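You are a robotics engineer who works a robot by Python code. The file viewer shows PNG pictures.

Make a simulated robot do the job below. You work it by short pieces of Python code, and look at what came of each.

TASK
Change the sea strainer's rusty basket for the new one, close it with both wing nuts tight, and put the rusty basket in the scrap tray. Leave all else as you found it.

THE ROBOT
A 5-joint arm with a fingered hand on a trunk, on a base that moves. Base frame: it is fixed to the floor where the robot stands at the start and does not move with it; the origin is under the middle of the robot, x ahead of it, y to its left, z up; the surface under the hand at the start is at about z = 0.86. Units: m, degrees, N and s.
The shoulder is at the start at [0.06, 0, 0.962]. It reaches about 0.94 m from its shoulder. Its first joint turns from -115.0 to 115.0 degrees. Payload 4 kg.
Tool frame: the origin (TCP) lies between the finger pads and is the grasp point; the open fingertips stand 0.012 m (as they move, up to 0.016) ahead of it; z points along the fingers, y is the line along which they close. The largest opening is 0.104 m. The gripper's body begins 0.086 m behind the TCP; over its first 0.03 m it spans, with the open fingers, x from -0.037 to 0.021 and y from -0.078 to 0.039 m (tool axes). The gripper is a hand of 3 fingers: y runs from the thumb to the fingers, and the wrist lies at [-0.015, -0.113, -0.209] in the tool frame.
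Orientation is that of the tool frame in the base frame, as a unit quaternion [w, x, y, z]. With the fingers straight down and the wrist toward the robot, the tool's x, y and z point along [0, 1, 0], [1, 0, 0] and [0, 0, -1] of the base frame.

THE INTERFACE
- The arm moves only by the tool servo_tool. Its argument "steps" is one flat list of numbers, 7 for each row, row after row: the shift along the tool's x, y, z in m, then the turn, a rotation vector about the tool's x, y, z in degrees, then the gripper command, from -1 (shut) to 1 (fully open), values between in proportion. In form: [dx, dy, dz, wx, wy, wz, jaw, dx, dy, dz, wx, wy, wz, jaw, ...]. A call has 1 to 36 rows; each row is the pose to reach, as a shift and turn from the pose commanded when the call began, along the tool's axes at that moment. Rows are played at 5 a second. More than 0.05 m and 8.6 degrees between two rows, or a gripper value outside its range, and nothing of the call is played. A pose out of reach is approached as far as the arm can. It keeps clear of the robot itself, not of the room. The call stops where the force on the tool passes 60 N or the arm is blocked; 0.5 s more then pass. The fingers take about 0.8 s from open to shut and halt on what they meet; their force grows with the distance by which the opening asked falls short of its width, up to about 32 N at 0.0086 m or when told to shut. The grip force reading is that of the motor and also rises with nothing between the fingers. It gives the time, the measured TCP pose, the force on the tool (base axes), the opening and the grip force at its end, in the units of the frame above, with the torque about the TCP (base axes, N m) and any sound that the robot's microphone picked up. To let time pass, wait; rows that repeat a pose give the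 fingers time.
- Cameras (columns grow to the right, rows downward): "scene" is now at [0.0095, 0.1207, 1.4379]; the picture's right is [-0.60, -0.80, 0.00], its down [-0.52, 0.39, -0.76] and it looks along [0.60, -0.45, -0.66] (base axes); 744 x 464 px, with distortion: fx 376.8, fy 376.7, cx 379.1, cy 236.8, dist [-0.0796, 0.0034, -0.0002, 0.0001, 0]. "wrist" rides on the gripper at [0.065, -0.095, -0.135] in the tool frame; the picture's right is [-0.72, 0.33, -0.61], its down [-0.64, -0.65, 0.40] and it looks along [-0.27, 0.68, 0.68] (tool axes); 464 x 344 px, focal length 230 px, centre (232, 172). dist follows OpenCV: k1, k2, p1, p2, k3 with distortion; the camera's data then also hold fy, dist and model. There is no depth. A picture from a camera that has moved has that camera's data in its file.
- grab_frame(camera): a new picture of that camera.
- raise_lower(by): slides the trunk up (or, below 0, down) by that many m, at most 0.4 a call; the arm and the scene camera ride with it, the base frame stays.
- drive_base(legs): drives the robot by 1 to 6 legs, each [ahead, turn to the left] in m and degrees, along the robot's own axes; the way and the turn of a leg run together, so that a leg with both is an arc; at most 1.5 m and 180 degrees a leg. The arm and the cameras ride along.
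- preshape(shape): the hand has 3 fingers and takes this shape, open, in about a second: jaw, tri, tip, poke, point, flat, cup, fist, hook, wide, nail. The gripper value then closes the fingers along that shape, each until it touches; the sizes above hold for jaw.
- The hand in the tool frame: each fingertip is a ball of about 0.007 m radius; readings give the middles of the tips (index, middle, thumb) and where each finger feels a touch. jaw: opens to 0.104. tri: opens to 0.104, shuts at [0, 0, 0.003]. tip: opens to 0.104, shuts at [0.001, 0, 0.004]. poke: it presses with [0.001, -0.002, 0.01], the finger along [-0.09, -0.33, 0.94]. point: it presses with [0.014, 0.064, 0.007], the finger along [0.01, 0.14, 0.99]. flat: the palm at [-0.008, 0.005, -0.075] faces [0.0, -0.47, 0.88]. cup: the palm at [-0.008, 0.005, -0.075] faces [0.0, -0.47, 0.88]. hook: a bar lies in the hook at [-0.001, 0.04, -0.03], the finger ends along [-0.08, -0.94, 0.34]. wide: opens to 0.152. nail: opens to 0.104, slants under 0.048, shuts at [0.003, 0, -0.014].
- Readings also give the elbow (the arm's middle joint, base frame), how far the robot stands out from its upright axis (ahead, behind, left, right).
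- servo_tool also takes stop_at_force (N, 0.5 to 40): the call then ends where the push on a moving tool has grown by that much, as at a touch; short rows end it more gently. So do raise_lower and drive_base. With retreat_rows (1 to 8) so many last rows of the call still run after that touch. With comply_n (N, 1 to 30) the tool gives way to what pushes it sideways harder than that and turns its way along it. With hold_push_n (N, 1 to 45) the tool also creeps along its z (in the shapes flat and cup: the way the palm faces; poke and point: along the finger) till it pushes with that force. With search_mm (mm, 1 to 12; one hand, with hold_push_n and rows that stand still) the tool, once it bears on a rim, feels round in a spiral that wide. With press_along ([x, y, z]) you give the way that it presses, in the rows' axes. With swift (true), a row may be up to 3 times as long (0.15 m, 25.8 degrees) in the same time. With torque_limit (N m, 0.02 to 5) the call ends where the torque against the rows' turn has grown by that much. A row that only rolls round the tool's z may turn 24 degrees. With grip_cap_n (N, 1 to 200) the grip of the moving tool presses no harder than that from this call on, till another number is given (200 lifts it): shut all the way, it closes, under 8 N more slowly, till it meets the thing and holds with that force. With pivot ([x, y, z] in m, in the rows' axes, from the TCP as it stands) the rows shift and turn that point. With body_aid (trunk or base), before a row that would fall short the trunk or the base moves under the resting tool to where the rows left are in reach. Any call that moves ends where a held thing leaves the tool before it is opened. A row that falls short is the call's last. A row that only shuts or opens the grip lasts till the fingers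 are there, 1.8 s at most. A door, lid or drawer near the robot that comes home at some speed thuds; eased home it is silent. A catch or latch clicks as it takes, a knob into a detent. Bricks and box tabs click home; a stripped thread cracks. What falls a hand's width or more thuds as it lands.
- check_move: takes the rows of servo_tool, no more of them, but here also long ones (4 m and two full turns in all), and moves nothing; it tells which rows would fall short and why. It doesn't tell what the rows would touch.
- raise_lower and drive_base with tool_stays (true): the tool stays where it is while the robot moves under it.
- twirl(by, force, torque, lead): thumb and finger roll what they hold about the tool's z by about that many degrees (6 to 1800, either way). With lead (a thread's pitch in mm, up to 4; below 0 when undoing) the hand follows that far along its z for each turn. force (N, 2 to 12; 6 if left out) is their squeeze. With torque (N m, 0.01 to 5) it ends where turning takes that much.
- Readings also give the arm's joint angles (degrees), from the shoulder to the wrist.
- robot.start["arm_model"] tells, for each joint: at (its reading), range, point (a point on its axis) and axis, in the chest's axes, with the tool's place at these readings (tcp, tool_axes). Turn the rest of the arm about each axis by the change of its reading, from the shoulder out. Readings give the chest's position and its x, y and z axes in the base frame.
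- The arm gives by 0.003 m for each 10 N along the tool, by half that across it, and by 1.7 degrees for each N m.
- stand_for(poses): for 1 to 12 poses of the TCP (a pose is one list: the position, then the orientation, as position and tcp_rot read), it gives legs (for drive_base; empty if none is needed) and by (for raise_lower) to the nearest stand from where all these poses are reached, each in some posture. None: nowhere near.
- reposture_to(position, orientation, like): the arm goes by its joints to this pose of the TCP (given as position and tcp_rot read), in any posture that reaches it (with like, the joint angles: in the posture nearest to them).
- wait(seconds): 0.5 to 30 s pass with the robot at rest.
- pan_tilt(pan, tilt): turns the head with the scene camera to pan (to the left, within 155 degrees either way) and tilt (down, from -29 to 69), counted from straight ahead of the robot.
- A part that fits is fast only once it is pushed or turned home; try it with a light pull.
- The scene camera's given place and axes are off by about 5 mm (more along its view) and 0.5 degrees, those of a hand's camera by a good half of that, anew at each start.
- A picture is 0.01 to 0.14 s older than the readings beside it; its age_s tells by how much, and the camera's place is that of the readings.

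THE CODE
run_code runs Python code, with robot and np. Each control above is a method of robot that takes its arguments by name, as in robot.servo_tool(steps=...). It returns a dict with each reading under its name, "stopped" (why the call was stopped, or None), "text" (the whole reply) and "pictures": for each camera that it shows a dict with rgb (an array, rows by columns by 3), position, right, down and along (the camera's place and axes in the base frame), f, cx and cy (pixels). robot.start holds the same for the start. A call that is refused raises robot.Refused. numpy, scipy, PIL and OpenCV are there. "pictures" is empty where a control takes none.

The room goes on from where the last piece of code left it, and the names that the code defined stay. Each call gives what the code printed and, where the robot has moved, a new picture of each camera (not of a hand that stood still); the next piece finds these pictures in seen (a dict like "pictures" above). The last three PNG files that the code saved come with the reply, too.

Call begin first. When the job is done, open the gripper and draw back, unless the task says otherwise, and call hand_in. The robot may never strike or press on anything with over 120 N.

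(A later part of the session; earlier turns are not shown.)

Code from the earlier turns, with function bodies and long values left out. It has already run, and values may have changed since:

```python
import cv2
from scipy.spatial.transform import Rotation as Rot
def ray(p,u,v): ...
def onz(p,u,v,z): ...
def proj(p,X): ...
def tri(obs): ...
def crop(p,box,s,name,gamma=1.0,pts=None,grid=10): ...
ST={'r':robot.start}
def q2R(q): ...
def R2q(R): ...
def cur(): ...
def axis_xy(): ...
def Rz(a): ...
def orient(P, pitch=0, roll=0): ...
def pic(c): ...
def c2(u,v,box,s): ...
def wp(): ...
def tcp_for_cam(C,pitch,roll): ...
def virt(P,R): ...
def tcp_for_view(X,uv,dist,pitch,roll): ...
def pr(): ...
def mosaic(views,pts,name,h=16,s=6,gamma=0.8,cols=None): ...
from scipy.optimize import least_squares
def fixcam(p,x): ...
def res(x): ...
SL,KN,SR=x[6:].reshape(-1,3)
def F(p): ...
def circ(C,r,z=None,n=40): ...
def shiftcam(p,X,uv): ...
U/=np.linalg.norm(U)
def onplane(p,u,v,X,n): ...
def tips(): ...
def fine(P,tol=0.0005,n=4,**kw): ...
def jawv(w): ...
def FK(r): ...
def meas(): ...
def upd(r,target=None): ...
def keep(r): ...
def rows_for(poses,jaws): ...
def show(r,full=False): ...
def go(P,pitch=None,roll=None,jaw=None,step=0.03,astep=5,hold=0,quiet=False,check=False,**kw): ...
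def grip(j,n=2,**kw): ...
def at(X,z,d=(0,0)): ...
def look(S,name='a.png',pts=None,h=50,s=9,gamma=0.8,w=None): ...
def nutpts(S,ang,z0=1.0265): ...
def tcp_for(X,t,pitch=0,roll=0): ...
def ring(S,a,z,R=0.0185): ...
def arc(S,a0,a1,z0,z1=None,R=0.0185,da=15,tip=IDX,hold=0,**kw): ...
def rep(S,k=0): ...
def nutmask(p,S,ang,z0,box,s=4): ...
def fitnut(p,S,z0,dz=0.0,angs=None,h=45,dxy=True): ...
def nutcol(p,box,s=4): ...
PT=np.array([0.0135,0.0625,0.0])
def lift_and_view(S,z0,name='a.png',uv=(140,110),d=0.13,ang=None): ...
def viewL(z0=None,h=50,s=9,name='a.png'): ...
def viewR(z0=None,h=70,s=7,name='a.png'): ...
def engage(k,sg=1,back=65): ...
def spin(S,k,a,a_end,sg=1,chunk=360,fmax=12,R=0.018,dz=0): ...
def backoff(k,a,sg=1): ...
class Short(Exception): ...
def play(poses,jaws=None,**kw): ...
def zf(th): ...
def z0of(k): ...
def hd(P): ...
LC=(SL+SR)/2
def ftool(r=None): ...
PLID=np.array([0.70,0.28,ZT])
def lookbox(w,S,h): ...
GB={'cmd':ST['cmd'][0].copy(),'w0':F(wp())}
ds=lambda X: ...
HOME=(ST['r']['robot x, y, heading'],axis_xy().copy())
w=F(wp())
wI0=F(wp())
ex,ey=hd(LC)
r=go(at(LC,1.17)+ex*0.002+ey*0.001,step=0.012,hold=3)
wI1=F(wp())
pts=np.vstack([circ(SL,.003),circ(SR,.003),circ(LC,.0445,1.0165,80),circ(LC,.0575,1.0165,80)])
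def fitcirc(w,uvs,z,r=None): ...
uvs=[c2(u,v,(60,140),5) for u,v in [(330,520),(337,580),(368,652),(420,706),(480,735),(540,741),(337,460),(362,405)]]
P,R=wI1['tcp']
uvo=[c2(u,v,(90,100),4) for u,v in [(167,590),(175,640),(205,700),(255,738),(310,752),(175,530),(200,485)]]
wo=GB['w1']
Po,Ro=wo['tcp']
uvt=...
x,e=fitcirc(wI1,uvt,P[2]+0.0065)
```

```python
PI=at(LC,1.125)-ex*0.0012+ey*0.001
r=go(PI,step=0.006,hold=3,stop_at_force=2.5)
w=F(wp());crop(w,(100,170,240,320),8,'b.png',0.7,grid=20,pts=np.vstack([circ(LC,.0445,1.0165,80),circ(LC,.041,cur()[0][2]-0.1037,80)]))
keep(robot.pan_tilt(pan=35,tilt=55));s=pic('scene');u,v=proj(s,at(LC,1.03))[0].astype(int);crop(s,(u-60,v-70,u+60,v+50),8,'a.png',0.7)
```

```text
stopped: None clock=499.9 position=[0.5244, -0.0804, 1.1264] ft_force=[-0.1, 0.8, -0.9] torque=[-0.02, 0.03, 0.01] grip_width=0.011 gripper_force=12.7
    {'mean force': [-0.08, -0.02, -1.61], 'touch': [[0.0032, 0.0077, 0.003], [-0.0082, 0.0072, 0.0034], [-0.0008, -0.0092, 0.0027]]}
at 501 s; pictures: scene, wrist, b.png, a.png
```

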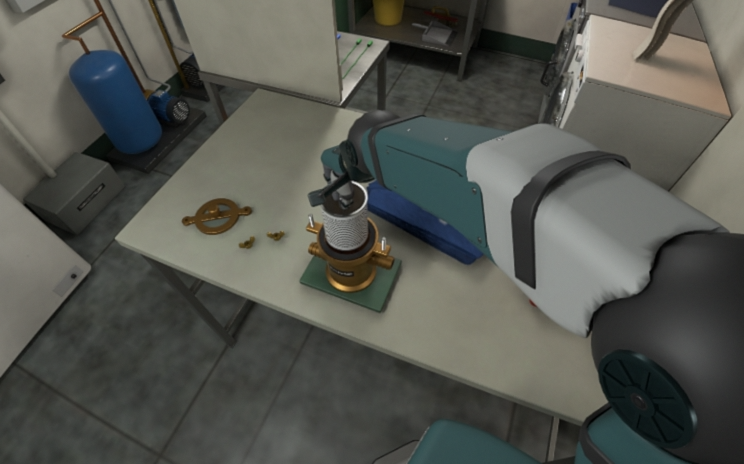

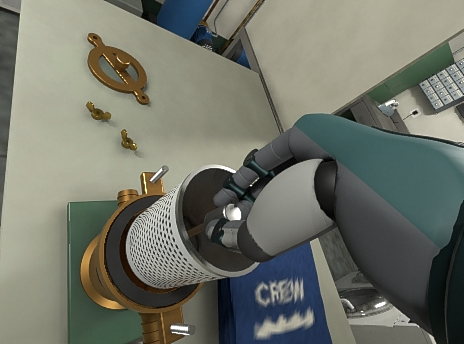

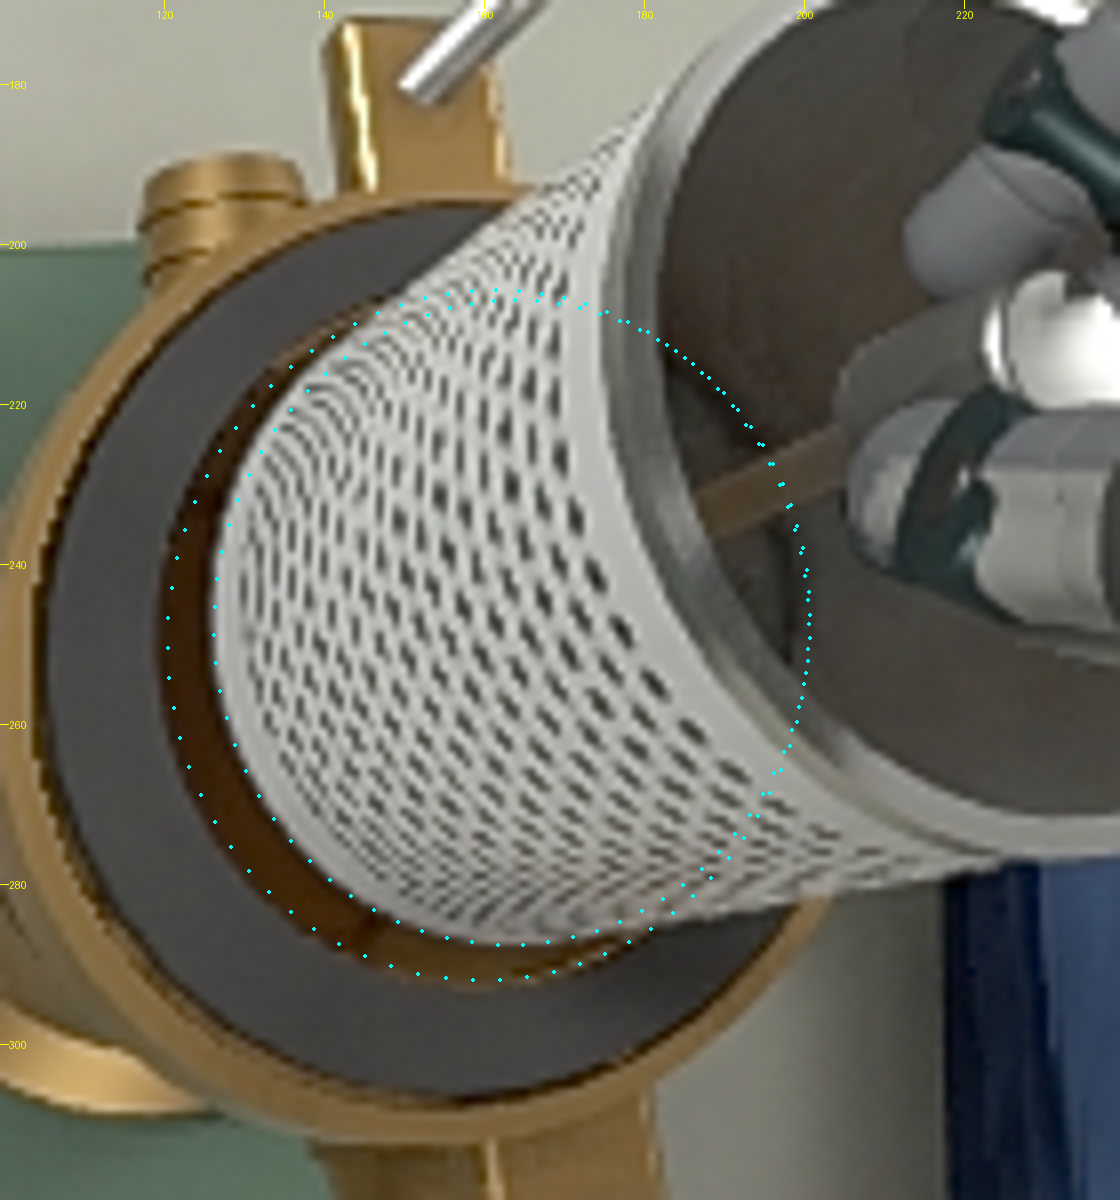

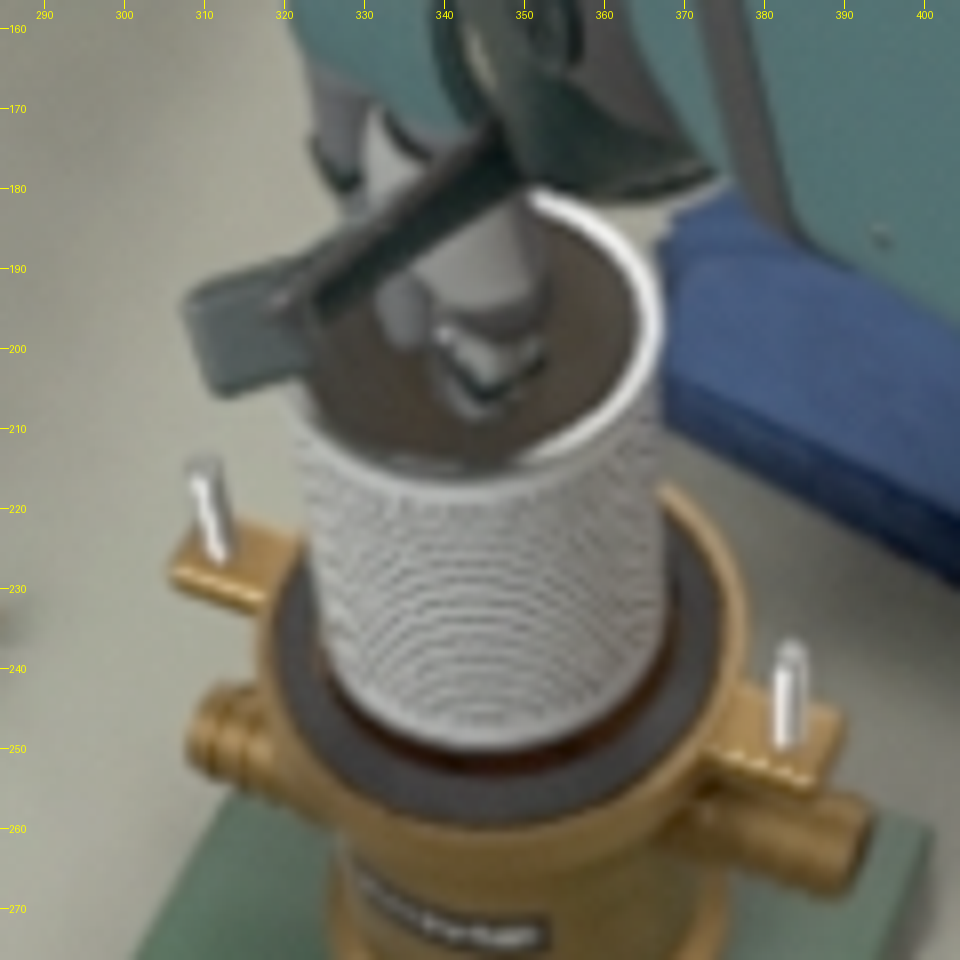

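```python
r=go(at(PI,1.10),step=0.002,hold=2,stop_at_force=2.5)
if not r['stopped']:
    r=go(at(PI,1.015),step=0.004,hold=2,stop_at_force=3)
if not r['stopped']:
    r=go(at(PI,0.992),step=0.0015,stop_at_force=3)
print(r['fingertips'])
w=F(wp());crop(w,(110,100,350,330),4,'a.png',0.7,grid=20)
```

```text
stopped: None clock=504.6 position=[0.5226, -0.081, 1.1003] ft_force=[0.1, 0.0, -2.1] torque=[0.01, 0.0, 0.0] grip_width=0.0105 gripper_force=11.9
    {'mean force': [-0.02, 0.15, -1.71], 'touch': [[0.0043, 0.0075, 0.0036], [-0.007, 0.0076, 0.0042], [-0.0015, -0.0088, 0.0033]]}
stopped: None clock=509.6 position=[0.5228, -0.0794, 1.0145] ft_force=[0.1, 0.0, -0.8] torque=[-0.03, 0.01, 0.01] grip_width=0.0095 gripper_force=12.5
    {'mean force': [0.09, -0.18, -1.26], 'touch': [[0.0038, 0.0068, 0.0038], [-0.0076, 0.0064, 0.0039], [0.0002, -0.009, 0.0031]]}
stopped: stopped in row 12: the force on the tool changed by as much as was asked; the commanded pose now lies on the row's line, as far along as the tool got clock=512.5 position=[0.5251, -0.0812, 1.0008] ft_force=[0.0, 0.1, -1.0] torque=[0.01, -0.02, 0.01] grip_width=0.0103 gripper_force=12.1
    {'touch': [[0.0031, 0.0071, 0.0046], [-0.0071, 0.0077, 0.0027], [-0.0011, -0.0084, 0.0033]], 'stopped in row 12': "the force on the tool changed by as much as was asked; the commanded pose now lies on the row's line, as far along as the tool got"}
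[[0.0059, 0.0107, 0.0041], [-0.0109, 0.0096, 0.0035], [0.0005, -0.0137, 0.0026]]
at 513 s; pictures: scene, wrist, a.png
```

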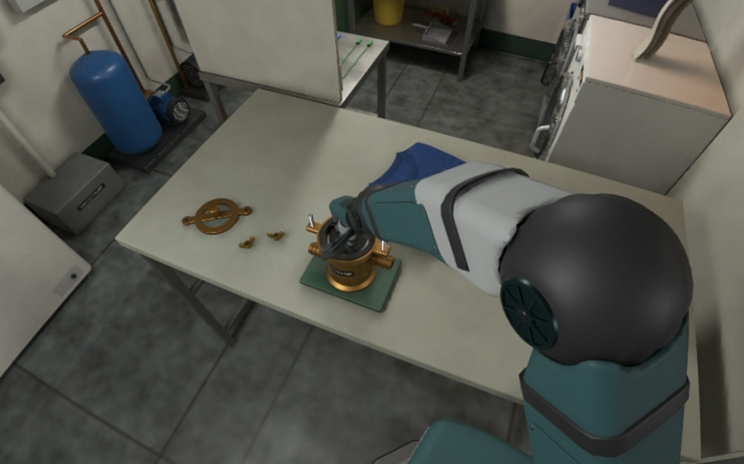

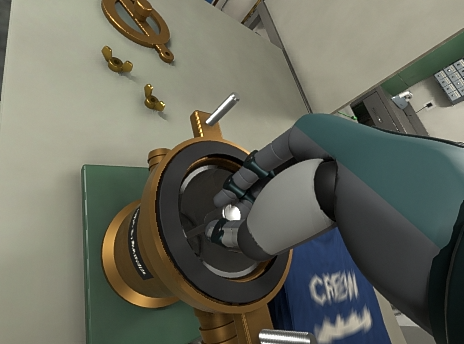

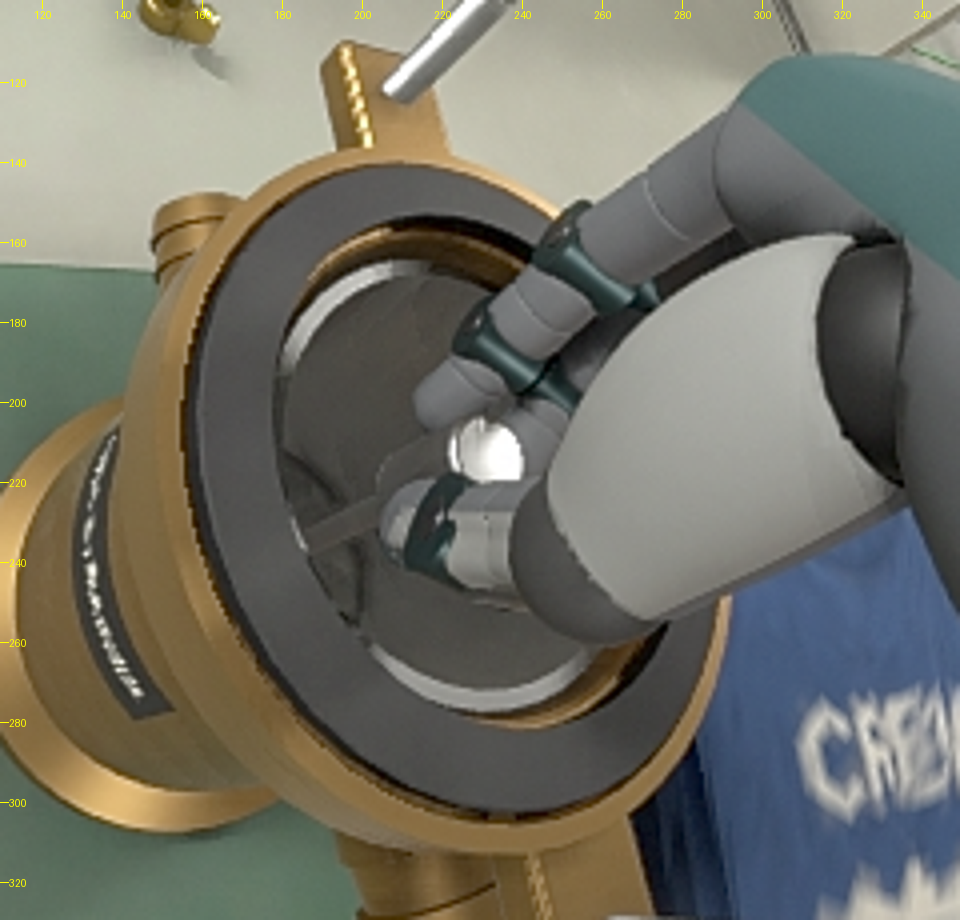

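```python
r=go(ST['cmd'][0]-[0,0,0.001],hold=1,quiet=True)
r=grip(jawv(0.022),n=3)
r=go(ST['cmd'][0]+[0,0,0.07],step=0.006,hold=1,stop_at_force=3)
r=go(at(LC,1.085)-ey*0.03-ex*0.05,hold=2,quiet=True);w=F(wp())
look(at(LC,1.0),'a.png',h=80,s=6,gamma=0.6,w=w,pts=np.vstack([circ(at(LC,1.0095),.0087),circ(LC,.0445,1.0165,80)]))
r=go([0.45,-0.30,1.22],quiet=True)
keep(robot.pan_tilt(pan=-25,tilt=45))
x,y,h=ST['r']['robot x, y, heading'];d=np.array(HOME[0][:2])-[x,y];hb=np.degrees(np.arctan2(-d[1],-d[0]))
legs=[[0,float(hb-h)],[-float(np.linalg.norm(d)),0],[0,float(-hb)]];print(legs)
r=upd(robot.drive_base(legs=legs));print(r['stopped'],r['robot x, y, heading'],axis_xy(),r['position'])
```

```text
stopped: None clock=514.9 position=[0.5229, -0.082, 0.9991] ft_force=[-4.2, -1.3, 1.1] torque=[0.02, -0.09, -0.03] grip_width=0.0212 gripper_force=0.2
    {'mean force': [-1.92, -0.8, 0.49], 'touch': [None, [-0.0126, 0.0411, -0.0096], None]}
stopped: None clock=518.3 position=[0.5241, -0.0806, 1.0698] ft_force=[0.6, 0.0, 0.5] torque=[0.05, -0.02, 0.02] grip_width=0.0223 gripper_force=0.1
[[0, -62.344580423549935], [-0.30368149433246666, 0], [0, 99.74458042354993]]
None [0.0012, -0.0043, -1.2] [ 0.0599 -0.0012] [0.4031, 0.2952, 1.2215]
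at 532 s; pictures: scene, wrist, a.png
```

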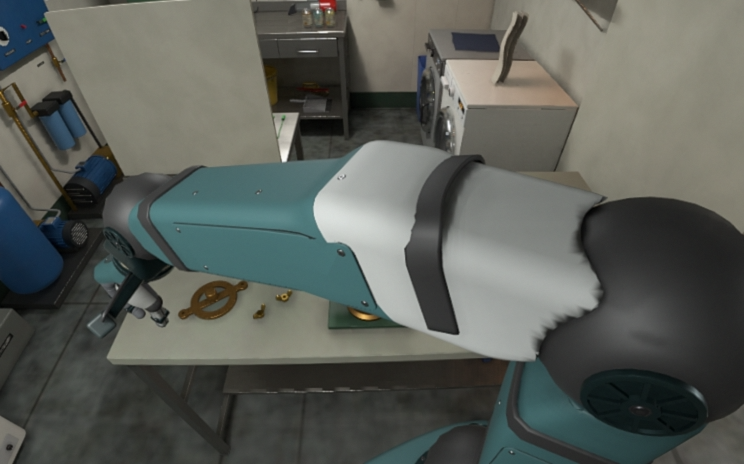

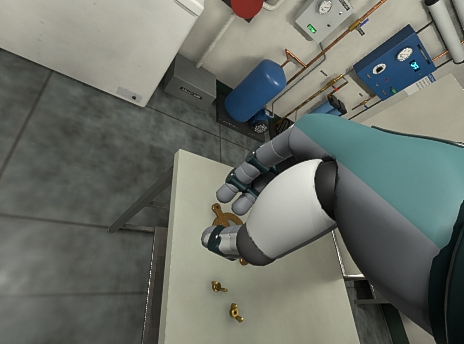

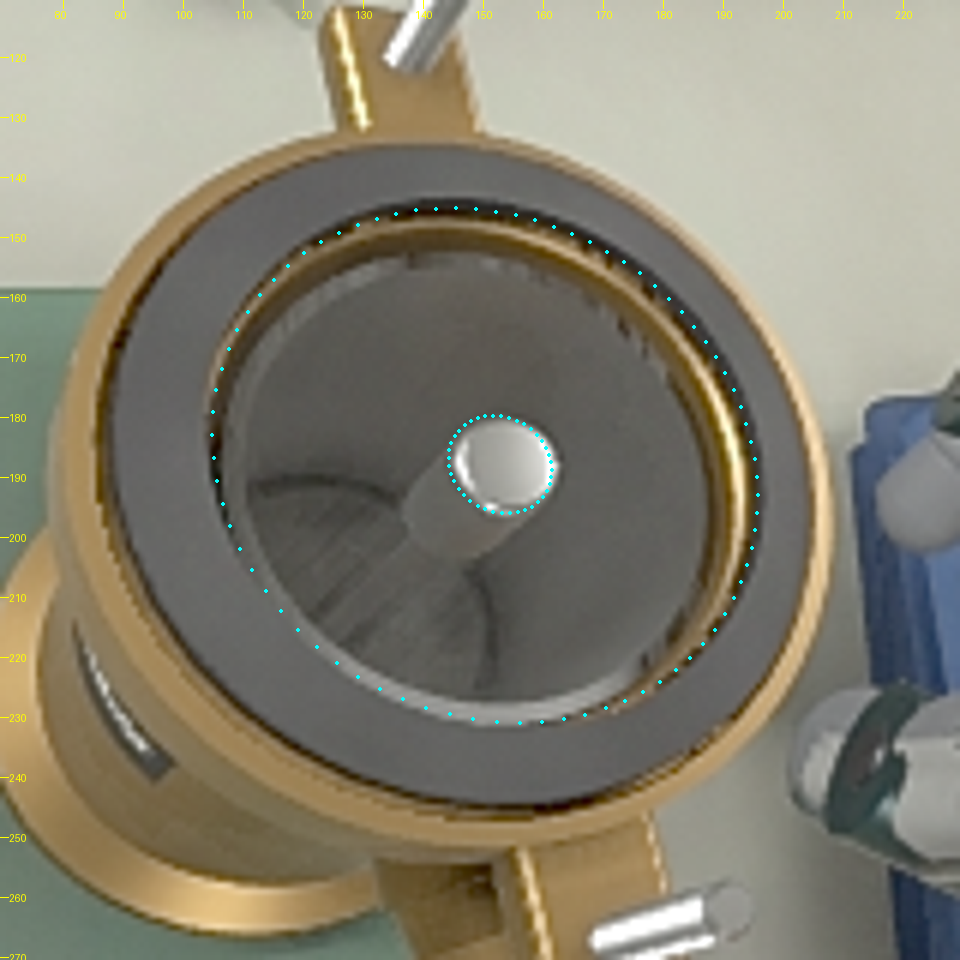

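```python
r=upd(robot.wait(seconds=1));print(r['robot x, y, heading'],r['chest position'],r['chest axes'])
ex,ey=hd(PLID)
r=go(at(PLID,1.0)-ey*0.02-ex*0.03,jaw=jawv(0.046),quiet=True)
r=go(at(PLID,0.94)-ey*0.02-ex*0.045,quiet=True,hold=3);wL1=F(wp())
r=go(at(PLID,0.93)+ey*0.0-ex*0.0,quiet=True,hold=3);wL2=F(wp())
an=101.;e_=np.array([np.cos(np.radians(an)),np.sin(np.radians(an)),0])
LCt=at(PLID,0.872)-ex*0.003
feat=[LCt+e_*0.078,at(LCt,0.8985),LCt-e_*0.078]
org=mosaic([wL1,wL2],feat,'a.png',h=25,s=8,cols=3,gamma=0.7)
```

```text
[0.0012, -0.0043, -1.3] [0.0001, -0.0002, 1.1693] [[0.9998, -0.0197, 0.0], [0.0197, 0.9998, -0.0001], [0.0, 0.0001, 1.0]]
at 539 s; pictures: scene, wrist, a.png
```

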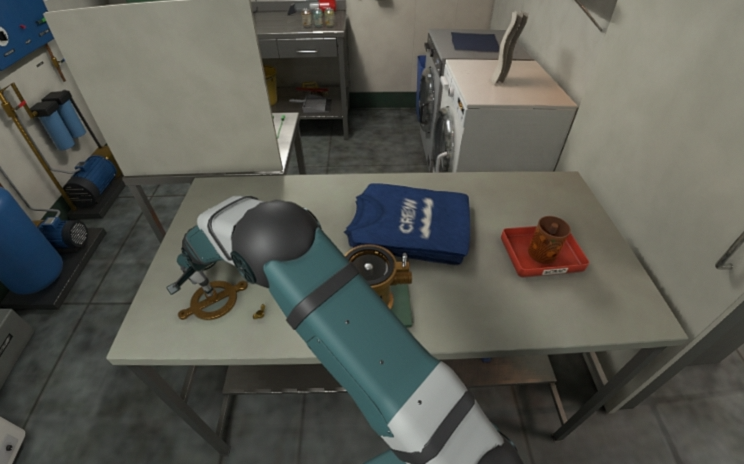

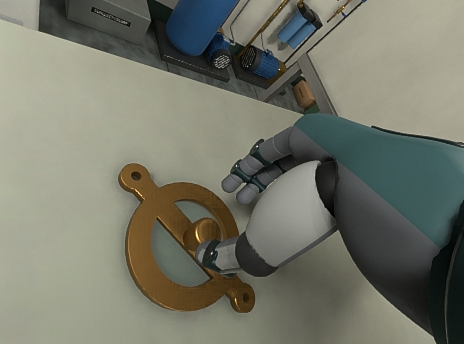

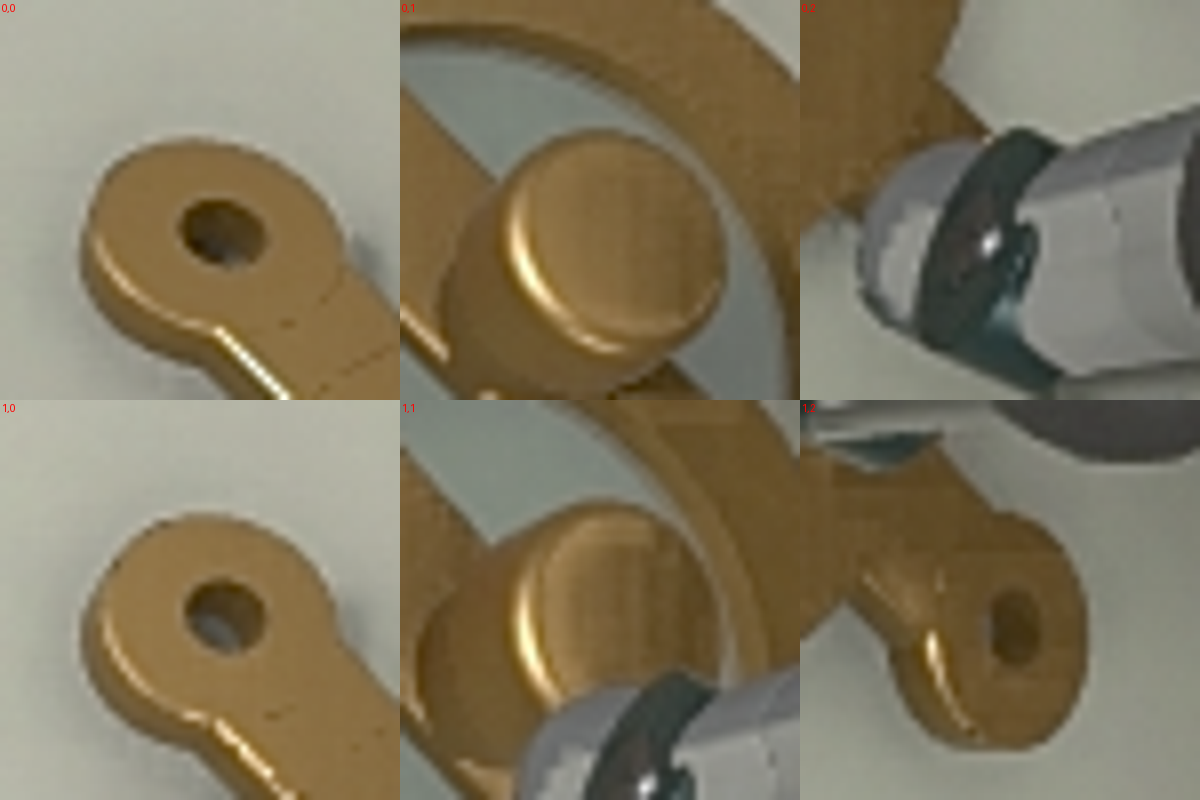

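```python
def mp(i,j,u,v,T=400,s=8): return org[i,j][0]+(u%T)/s-.5,org[i,j][1]+(v%T)/s-.5
for z in (0.870,0.872,0.874):
    HL=onz(wL2,*mp(1,0,225,617),z);HR=onz(wL2,*mp(1,2,1015,628),z);print(z,HL,HR,np.linalg.norm(HL-HR),np.degrees(np.arctan2(*(HL-HR)[1::-1])),(HL+HR)/2)
print(onz(wL1,*mp(0,0,223,233),0.872),onz(wL1,*mp(0,1,622,235),0.8985))
def head(P): y=orient(P)[:,1];return np.degrees(np.arctan2(y[1],y[0]))
HL=onz(wL2,*mp(1,0,225,617),0.872);HR=onz(wL2,*mp(1,2,1015,628),0.872);LT=(HL+HR)/2
print('rel on table',np.degrees(np.arctan2(*(HL-HR)[1::-1]))-head(LT+hd(LT)[0]*.002),'needed',np.degrees(np.arctan2(U[1],U[0]))-head(LC+hd(LC)[0]*.002))
```

```text
0.87 [0.6887 0.3517 0.87  ] [0.7167 0.1967 0.87  ] 0.1574797023242471 100.23964279078392 [0.7027 0.2742 0.87  ]
0.872 [0.6877 0.3512 0.872 ] [0.7154 0.1978 0.872 ] 0.1558759706757054 100.2396427907839 [0.7015 0.2745 0.872 ]
0.874 [0.6866 0.3507 0.874 ] [0.7141 0.1989 0.874 ] 0.15427223902716367 100.23964279078389 [0.7003 0.2748 0.874 ]
[0.6863 0.3497 0.872 ] [0.7006 0.2734 0.8985]
rel on table 78.04410509398114 needed 77.76889121340437
at 539 s; pictures: none, as the robot has not moved
```

```python
LT=np.array([0.7012,0.2742,0.872]);ex,ey=hd(LT)
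PGL=at(LT,0.872+0.0115)+ex*0.0005+ey*0.0005
r=go(at(PGL,0.92),quiet=True,hold=1,step=0.01)
r=go(PGL,step=0.004,hold=2,stop_at_force=3)
wL3=F(wp())
r=grip(-1,n=6,grip_cap_n=8); print(r['fingertips'])
r=grip(-1,n=4,grip_cap_n=20); print(r['fingertips'])
wL4=F(wp())
r=go(ST['cmd'][0]+[0,0,0.015],step=0.0015,hold=4);print(r['fingertips'])
wL5=F(wp())
crop(wL3,(120,120,310,330),5,'a.png',0.7,grid=10);crop(wL5,(120,120,310,330),5,'b.png',0.7,grid=10)
```

```text
stopped: None clock=542.8 position=[0.7024, 0.2751, 0.8825] ft_force=[-0.8, -1.0, 0.2] torque=[0.01, 0.02, 0.02] grip_width=0.0446 gripper_force=0.1
    {'mean force': [0.31, -0.5, 0.15]}
stopped: None clock=545.3 position=[0.7027, 0.2755, 0.882] ft_force=[0.7, 1.8, -0.2] torque=[0.03, -0.04, 0.06] grip_width=0.0137 gripper_force=6.6
    {'mean force': [0.47, 0.7, -0.09], 'touch': [[0.0038, 0.0085, 0.001], [-0.0083, 0.0075, 0.0027], [-0.0005, -0.0155, -0.0023]]}
[[0.0055, 0.0122, 0.0051], [-0.0111, 0.0115, 0.0029], [-0.0004, -0.0197, 0.0029]]
stopped: None clock=547.3 position=[0.7027, 0.2726, 0.883] ft_force=[0.0, 0.2, -1.8] torque=[0.04, -0.09, 0.02] grip_width=0.0109 gripper_force=14.6
    {'mean force': [0.25, 0.28, -0.42], 'touch': [[0.0035, 0.0093, 0.0012], [-0.0091, 0.0069, 0.004], [-0.0011, -0.0146, -0.0023]]}
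[[0.0059, 0.0108, 0.0051], [-0.0124, 0.0108, 0.0044], [-0.0012, -0.0187, 0.0032]]
stopped: stopped in row 6: the held thing left the tool; the commanded pose is now the measured one clock=549.0 position=[0.7035, 0.2749, 0.8917] ft_force=[1.6, 1.6, 0.7] torque=[0.05, -0.01, 0.02] grip_width=0.0015 gripper_force=20.1
    {'touch': [None, [-0.0146, -0.002, 0.0056], None], 'stopped in row 6': 'the held thing left the tool; the commanded pose is now the measured one'}
[[0.0047, 0.002, 0.002], [-0.0113, 0.0022, 0.0009], [0.0005, -0.0066, 0.001]]
at 549 s; pictures: scene, wrist, a.png, b.png
```

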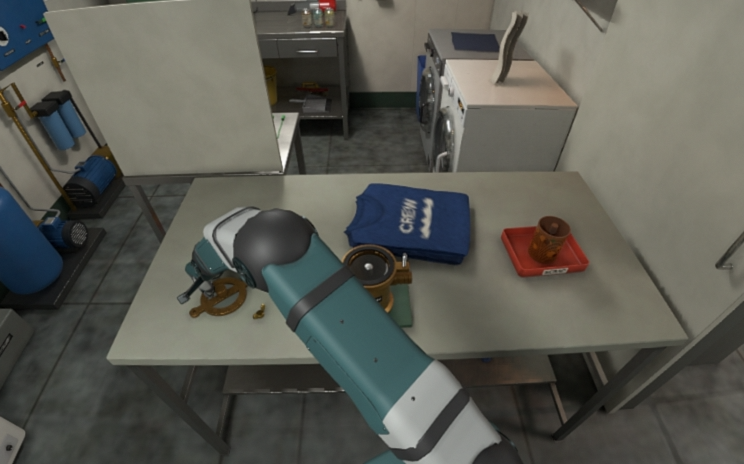

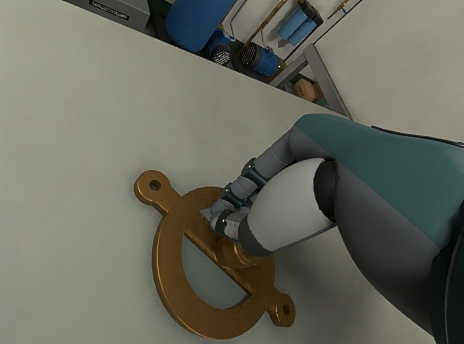

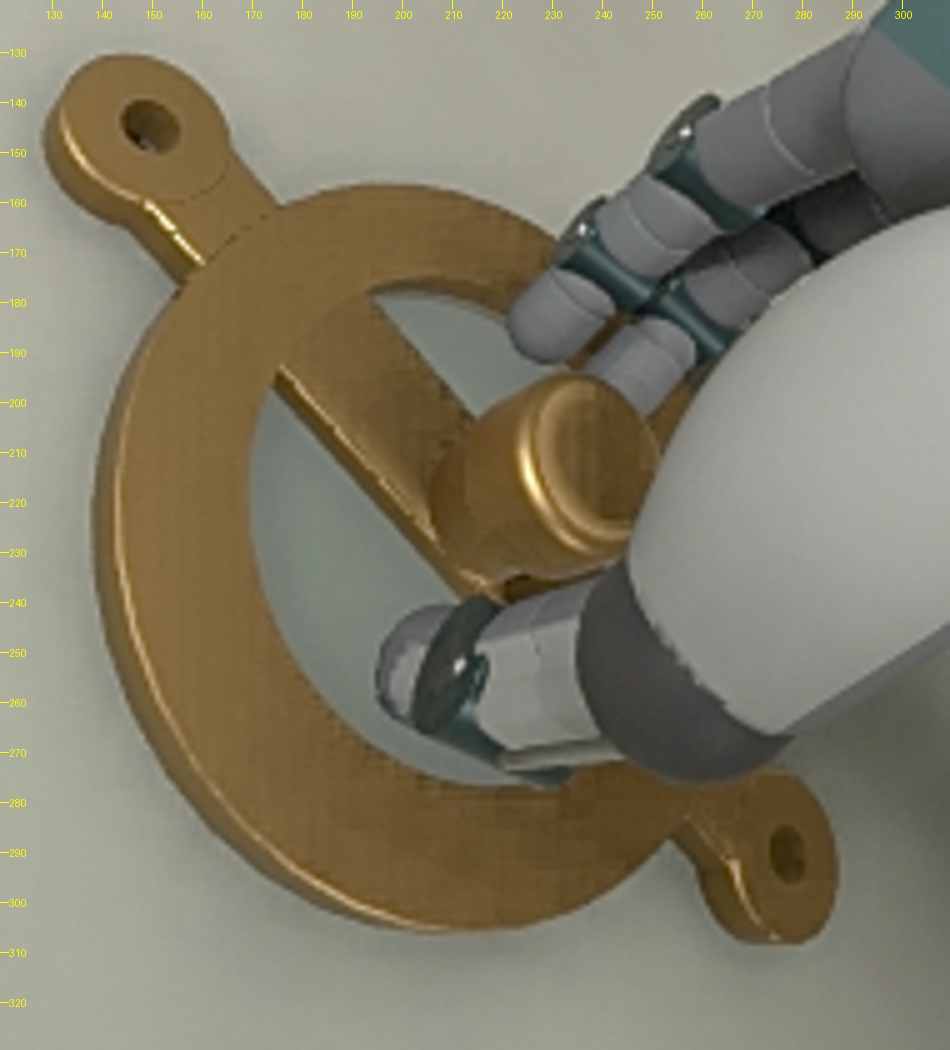

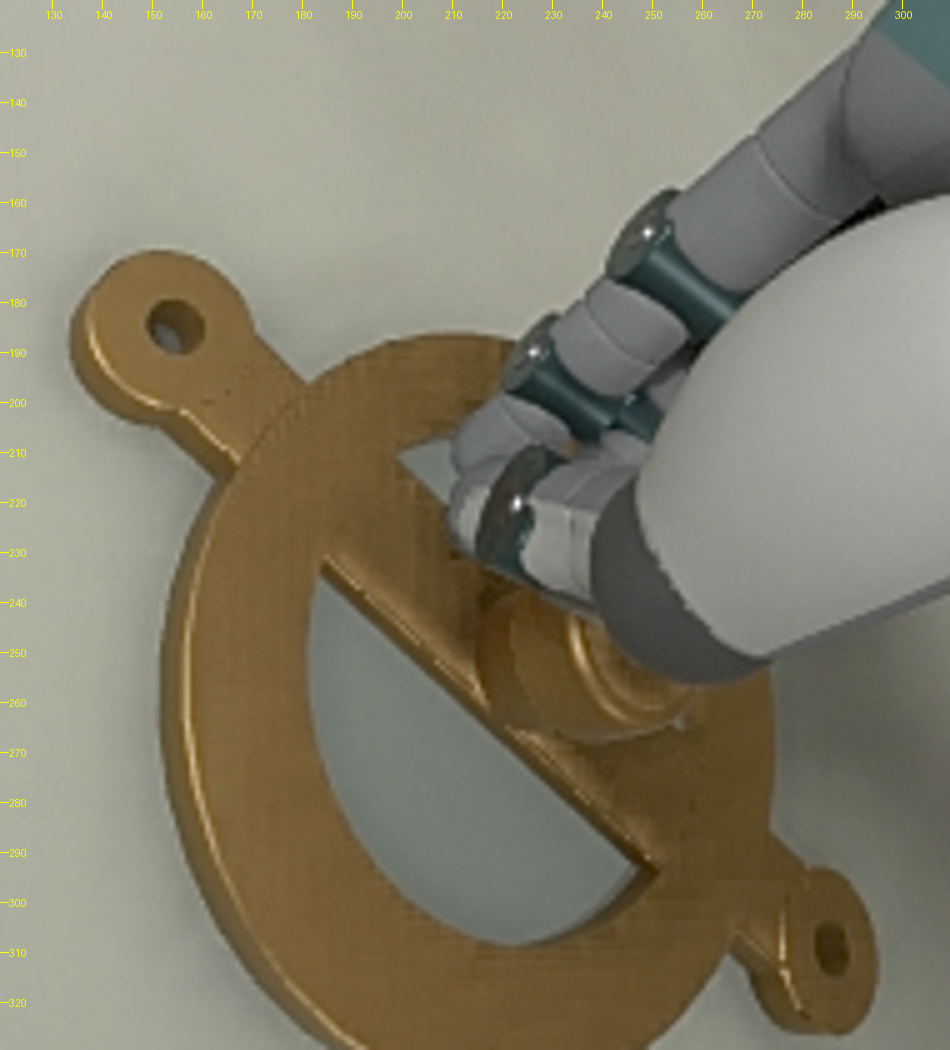

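```python
P,R=wL3['tcp'];print('knob before closing, tool:',R.T@(onz(wL3,*c2(592,457,(120,120),5),0.8985)-P))
r=go(ST['cmd'][0]+[0,0,0.04]+ex*0.002,step=0.005,quiet=True)
r=go(at(ST['cmd'][0],0.96),quiet=True)
r=keep(robot.preshape(shape='tri'));ST['jaw']=1.;print(r['fingertips'])
for wd in (0.04,0.02,0.01):
    r=robot.servo_tool(steps=[0,0,0,0,0,0,jawv(wd)]*3);keep(r);print(wd,r['fingertips'],r['grip_width'])
r=keep(robot.preshape(shape='jaw'));ST['jaw']=1.
HL=onz(wL5,*c2(176,327,(120,120),5),0.872);HR=onz(wL5,*c2(832,949,(120,120),5),0.872);LT=(HL+HR)/2
print(LT,np.linalg.norm(HL-HR),np.degrees(np.arctan2(*(HL-HR)[1::-1]))-head(LT))
ex,ey=hd(LT)
r=go(at(LT,0.93),jaw=jawv(0.06),quiet=True,hold=3);w=F(wp())
crop(w,(100,140,290,340),5,'a.png',0.7,grid=10,pts=np.vstack([circ(HL,.0046),circ(HR,.0046),circ(LT,.0125,0.8985)]))
```

```text
knob before closing, tool: [-0.0015 -0.0015 -0.016 ]
[[0.0079, 0.0525, 0.0052], [-0.0093, 0.055, 0.0054], [0.0, -0.0543, 0.0033]]
0.04 [[0.0076, 0.0272, 0.0035], [-0.0091, 0.0264, 0.0036], [-0.0001, -0.0281, 0.0023]] 0.0389
0.02 [[0.0084, 0.0172, 0.0035], [-0.0089, 0.0174, 0.0036], [0.0006, -0.0182, 0.0032]] 0.0203
0.01 [[0.0088, 0.0125, 0.0043], [-0.0089, 0.0118, 0.0046], [-0.0001, -0.0127, 0.0026]] 0.0084
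[0.7014 0.2481 0.872 ] 0.15565053525885775 85.60075533302845
at 561 s; pictures: scene, wrist, a.png
```

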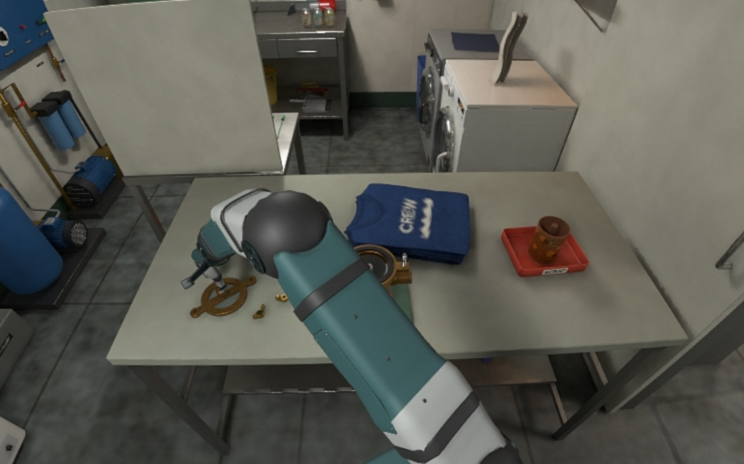

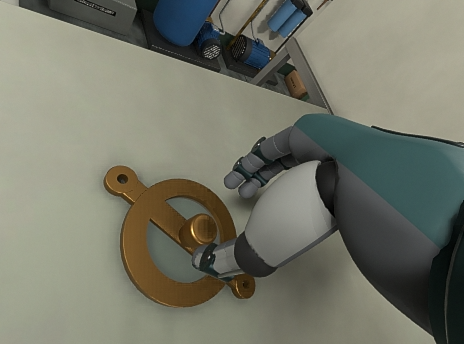

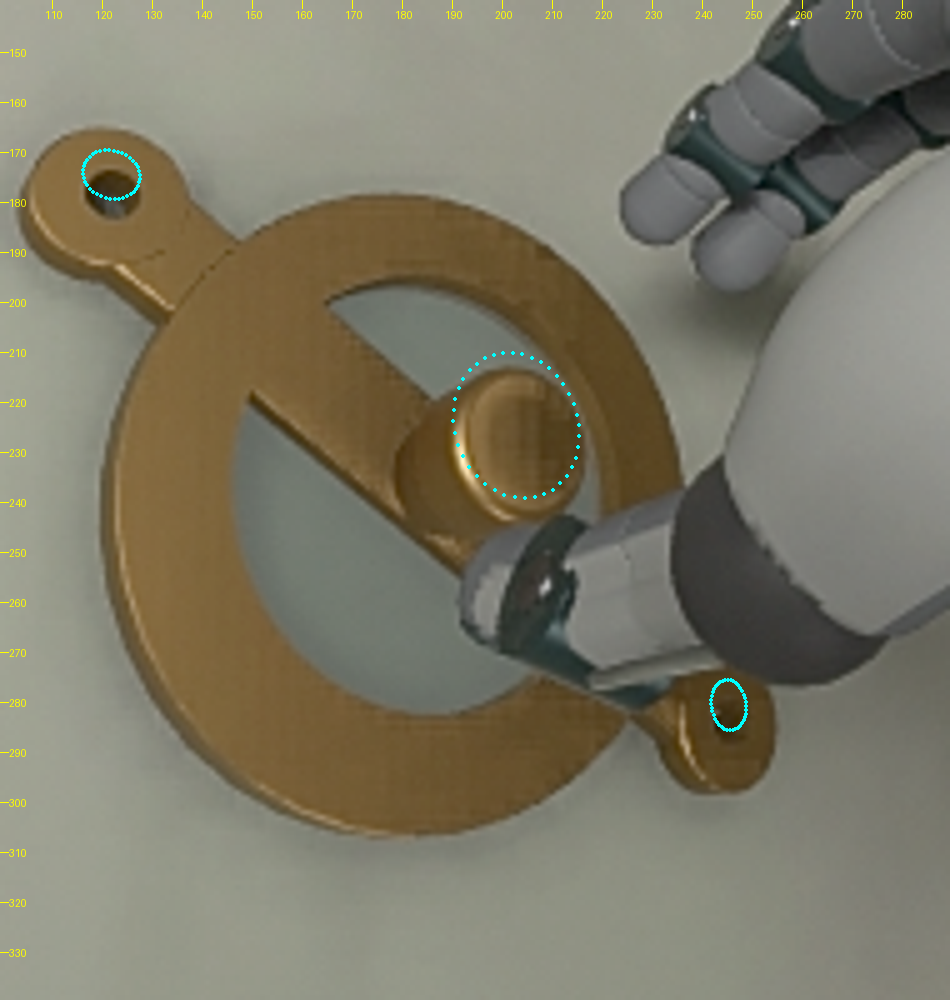

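```python
def holes(w,HLg,HRg,z):
    out=[]
    g=cv2.cvtColor(w['rgb'],cv2.COLOR_RGB2GRAY).astype(np.float32);g=cv2.GaussianBlur(g,(0,0),0.5)
    from scipy.ndimage import map_coordinates as mc
    for H in (HLg,HRg):
        best=None
        def score(X):
            a=proj(w,circ(X,.0036,z,32));b=proj(w,circ(X,.0058,z,32))
            d=mc(g,b.T[::-1],order=1)-mc(g,a.T[::-1],order=1)
            return np.mean(np.sqrt(np.abs(d)))*np.sign(np.median(d))
        for rng,st in((0.009,0.001),(0.001,0.0002)):
            c=H if best is None else best[1]
            best=max(((score(at(c,z,(dx,dy))),at(c,z,(dx,dy))) for dx in np.arange(-rng,rng+1e-9,st) for dy in np.arange(-rng,rng+1e-9,st)),key=lambda t:t[0])
        out.append(best[1])
    return out
def lidinfo(HL,HR):
    LT=(HL+HR)/2;an=np.degrees(np.arctan2(*(HL-HR)[1::-1]))
    print('lid',LT,'span',np.linalg.norm(HL-HR).round(4),'ang',an.round(1),'rel',(an-head(LT)).round(1));return LT,an
HL,HR=holes(w,HL,HR,0.872);LT,an=lidinfo(HL,HR)
NEED=np.degrees(np.arctan2(U[1],U[0]))-head(LC);print('need',NEED)
r=go(at(LT,0.96),quiet=True)
r=keep(robot.preshape(shape='point'));ST['jaw']=1.
e_=(HL-HR)/np.linalg.norm(HL-HR);n_=np.array([e_[1],-e_[0],0])
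X0=HL-n_*0.028
r=go(tcp_for(at(X0,0.92),PT),quiet=True)
r=go(tcp_for(at(X0,0.885),PT),quiet=True,step=0.012)
r=go(tcp_for(at(X0,0.8705),PT),step=0.003,stop_at_force=2.5,hold=1);print(tips()[0])
for k in range(9):
    X=X0+n_*0.002*(k+1)
    r=go(tcp_for(at(X,0.8708),PT),quiet=True,hold=1,stop_at_force=10);print(k,((tips()[0]-HL)@n_).round(4),r['ft_force'],r.get('touch'))
r=go(ST['cmd'][0]-n_*0.005,quiet=True);r=go(at(ST['cmd'][0],0.94),quiet=True,step=0.012)
r=go(at(LT,0.94)-ey*0.03,quiet=True,hold=3);w=F(wp())
crop(w,(100,100,300,330),4,'a.png',0.7,grid=10,pts=np.vstack([circ(HL,.0046),circ(HR,.0046),circ(LT,.0125,0.8985)]))
```

```text
lid [0.6967 0.2422 0.872 ] span 0.1595 ang 103.0 rel 83.4
need 78.1188881761904
stopped: None clock=567.1 position=[0.6011, 0.2753, 0.87] ft_force=[0.1, 0.2, 0.1] torque=[0.01, 0.01, -0.03] grip_width=0.0001 gripper_force=0.1
[0.649  0.3128 0.8675]
0 -0.0282 [0.1, -0.8, 0.6] None
1 -0.0273 [0.6, 0.3, 0.3] None
2 -0.027 [-0.1, 0.1, 0.1] None
3 -0.0234 [0.4, -0.3, 1.2] None
4 -0.022 [0.7, -0.8, 0.2] None
5 -0.02 [0.2, -0.3, 0.0] None
6 -0.0148 [-0.3, -0.1, 0.3] [[0.013, 0.0681, 0.0008], None, None]
7 -0.0112 [-1.2, -0.2, 0.3] [[0.0135, 0.0695, 0.0021], None, None]
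8 -0.0108 [-0.7, -1.0, 0.2] [[0.0126, 0.0697, -0.0001], None, None]
at 578 s; pictures: scene, wrist, a.png
```

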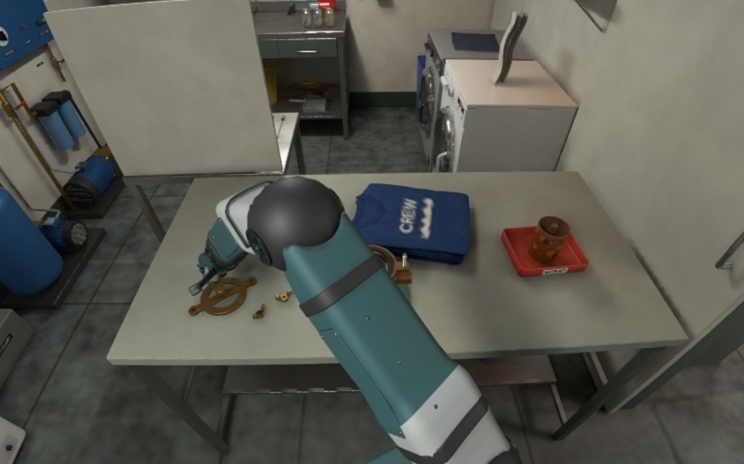

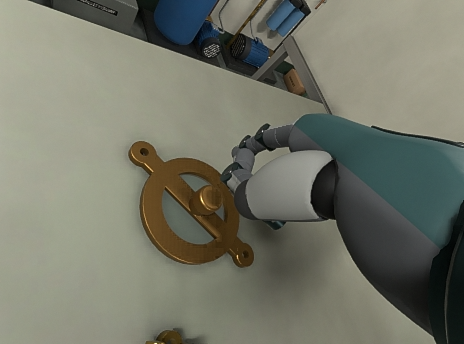

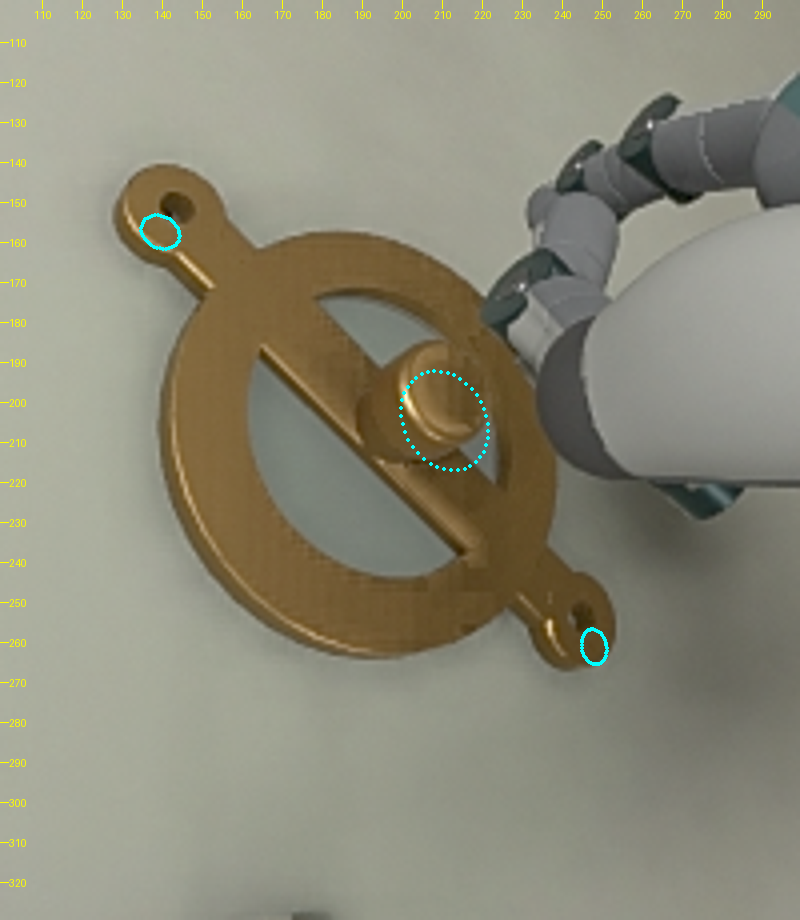

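```python
from scipy.optimize import minimize
def lidparts():
    c=lambda x,y,r,z0,z1,n=48:np.vstack([circ([x,y,0],r,z0,n),circ([x,y,0],r,z1,n)])
    box=np.array([[x,y,z] for x in(-.078,.078) for y in(-.010,.010) for z in(0,-.010)])
    return dict(ring=c(0,0,.0590,0,-.010,96),eL=c(.078,0,.0131,0,-.010),eR=c(-.078,0,.0131,0,-.010),arm=box)
LP=lidparts()
def lidmask(w,C,Rm,box,s=3):
    m=np.zeros(((box[3]-box[1])*s,(box[2]-box[0])*s),np.uint8)
    for X in LP.values():
        uv=((proj(w,C+X@Rm.T)-box[:2]+.5)*s-.5)
        cv2.fillConvexPoly(m,cv2.convexHull((uv*16).astype(np.int32)),255,lineType=cv2.LINE_AA,shift=4)
    return cv2.resize(m,None,fx=1/s,fy=1/s,interpolation=cv2.INTER_AREA)/255.
HANDPOLY=np.array([(198,190),(225,140),(300,105),(464,105),(464,344),(400,344),(335,245),(280,275),(240,278),(190,265)])
def lidfit(w,C0,ang0,free=False,tilt0=(0,0),prior=None):
    box=np.array([60,100,330,344]);rgb=w['rgb'][box[1]:box[3],box[0]:box[2]].astype(float)
    rb=(rgb[...,0]-rgb[...,2])/(rgb.sum(2)/3+5)
    obs=np.clip((rb-0.2)/0.55,0,1)
    ok=np.ones((344,464),np.uint8);cv2.fillPoly(ok,[HANDPOLY],0)
    cv2.fillConvexPoly(ok,proj(w,circ(C0,.047)).astype(np.int32),0)
    ok=ok[box[1]:box[3],box[0]:box[2]]
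    def pose(x):
        t=x[4:6] if free else (0,0)
        return C0+np.array([x[0],x[1],x[3] if free else 0])/1000,Rz(ang0+x[2])@Rot.from_euler('xy',np.array(t)+tilt0,degrees=True).as_matrix()
    ob=cv2.GaussianBlur(obs,(0,0),1.0)
    def res(x):
        e=((cv2.GaussianBlur(lidmask(w,*pose(x),box),(0,0),1.0)-ob)*ok).ravel()
        return e
    n=6 if free else 3;x=np.zeros(n)
    for it in range(25):
        e=res(x);J=np.stack([(res(x+h)-res(x-h))/0.6 for h in np.eye(n)*0.3],1)
        dx=-np.linalg.solve(J.T@J+1e-3*np.eye(n),J.T@e);x+=np.clip(dx,-3,3)
        if np.abs(dx).max()<0.02:break
    C,Rm=pose(x);return C,Rm,x,float((res(x)**2).sum())
def lidpts(C,Rm):
    return C+np.vstack([circ([0,0,0],.059,n=80),circ([.078,0,0],.0046,n=16),circ([-.078,0,0],.0046,n=16),circ([.078,0,0],.0131,n=24),circ([-.078,0,0],.0131,n=24),circ([0,0,.0265],.0115,n=24)])@Rm.T
C,Rm,x,e=lidfit(w,at(LT,0.872),an-3);an=np.degrees(np.arctan2(Rm[1,0],Rm[0,0]));print(C,an,an-head(C),e)
crop(w,(100,120,280,290),6,'a.png',0.7,grid=10,pts=lidpts(C,Rm))
for ww in (wL2,wL3):
    C2,R2,x,e=lidfit(ww,np.array([0.7012,0.2742,0.872]),100.2);print(x,e)
    C2,R2,x,e=lidfit(ww,np.array([0.7012,0.2742,0.872]),100.2,free=True);print(x,e)
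```

```text
[0.7045 0.2464 0.872 ] 102.79288218342313 83.08334781489715 323.52644396839054
[ 2.3169 -0.1236  0.2889] 236.45895754846975
[ 3.5092 -0.0867 -0.1711 -4.0318  3.4017  0.2749] 115.16744231873027
[ 1.608  -1.6785  0.4501] 183.91574469402536
[ 2.385  -1.6268  0.0262 -2.5202  2.2502  0.1717] 79.39630223597824
at 578 s; pictures: a.png
```

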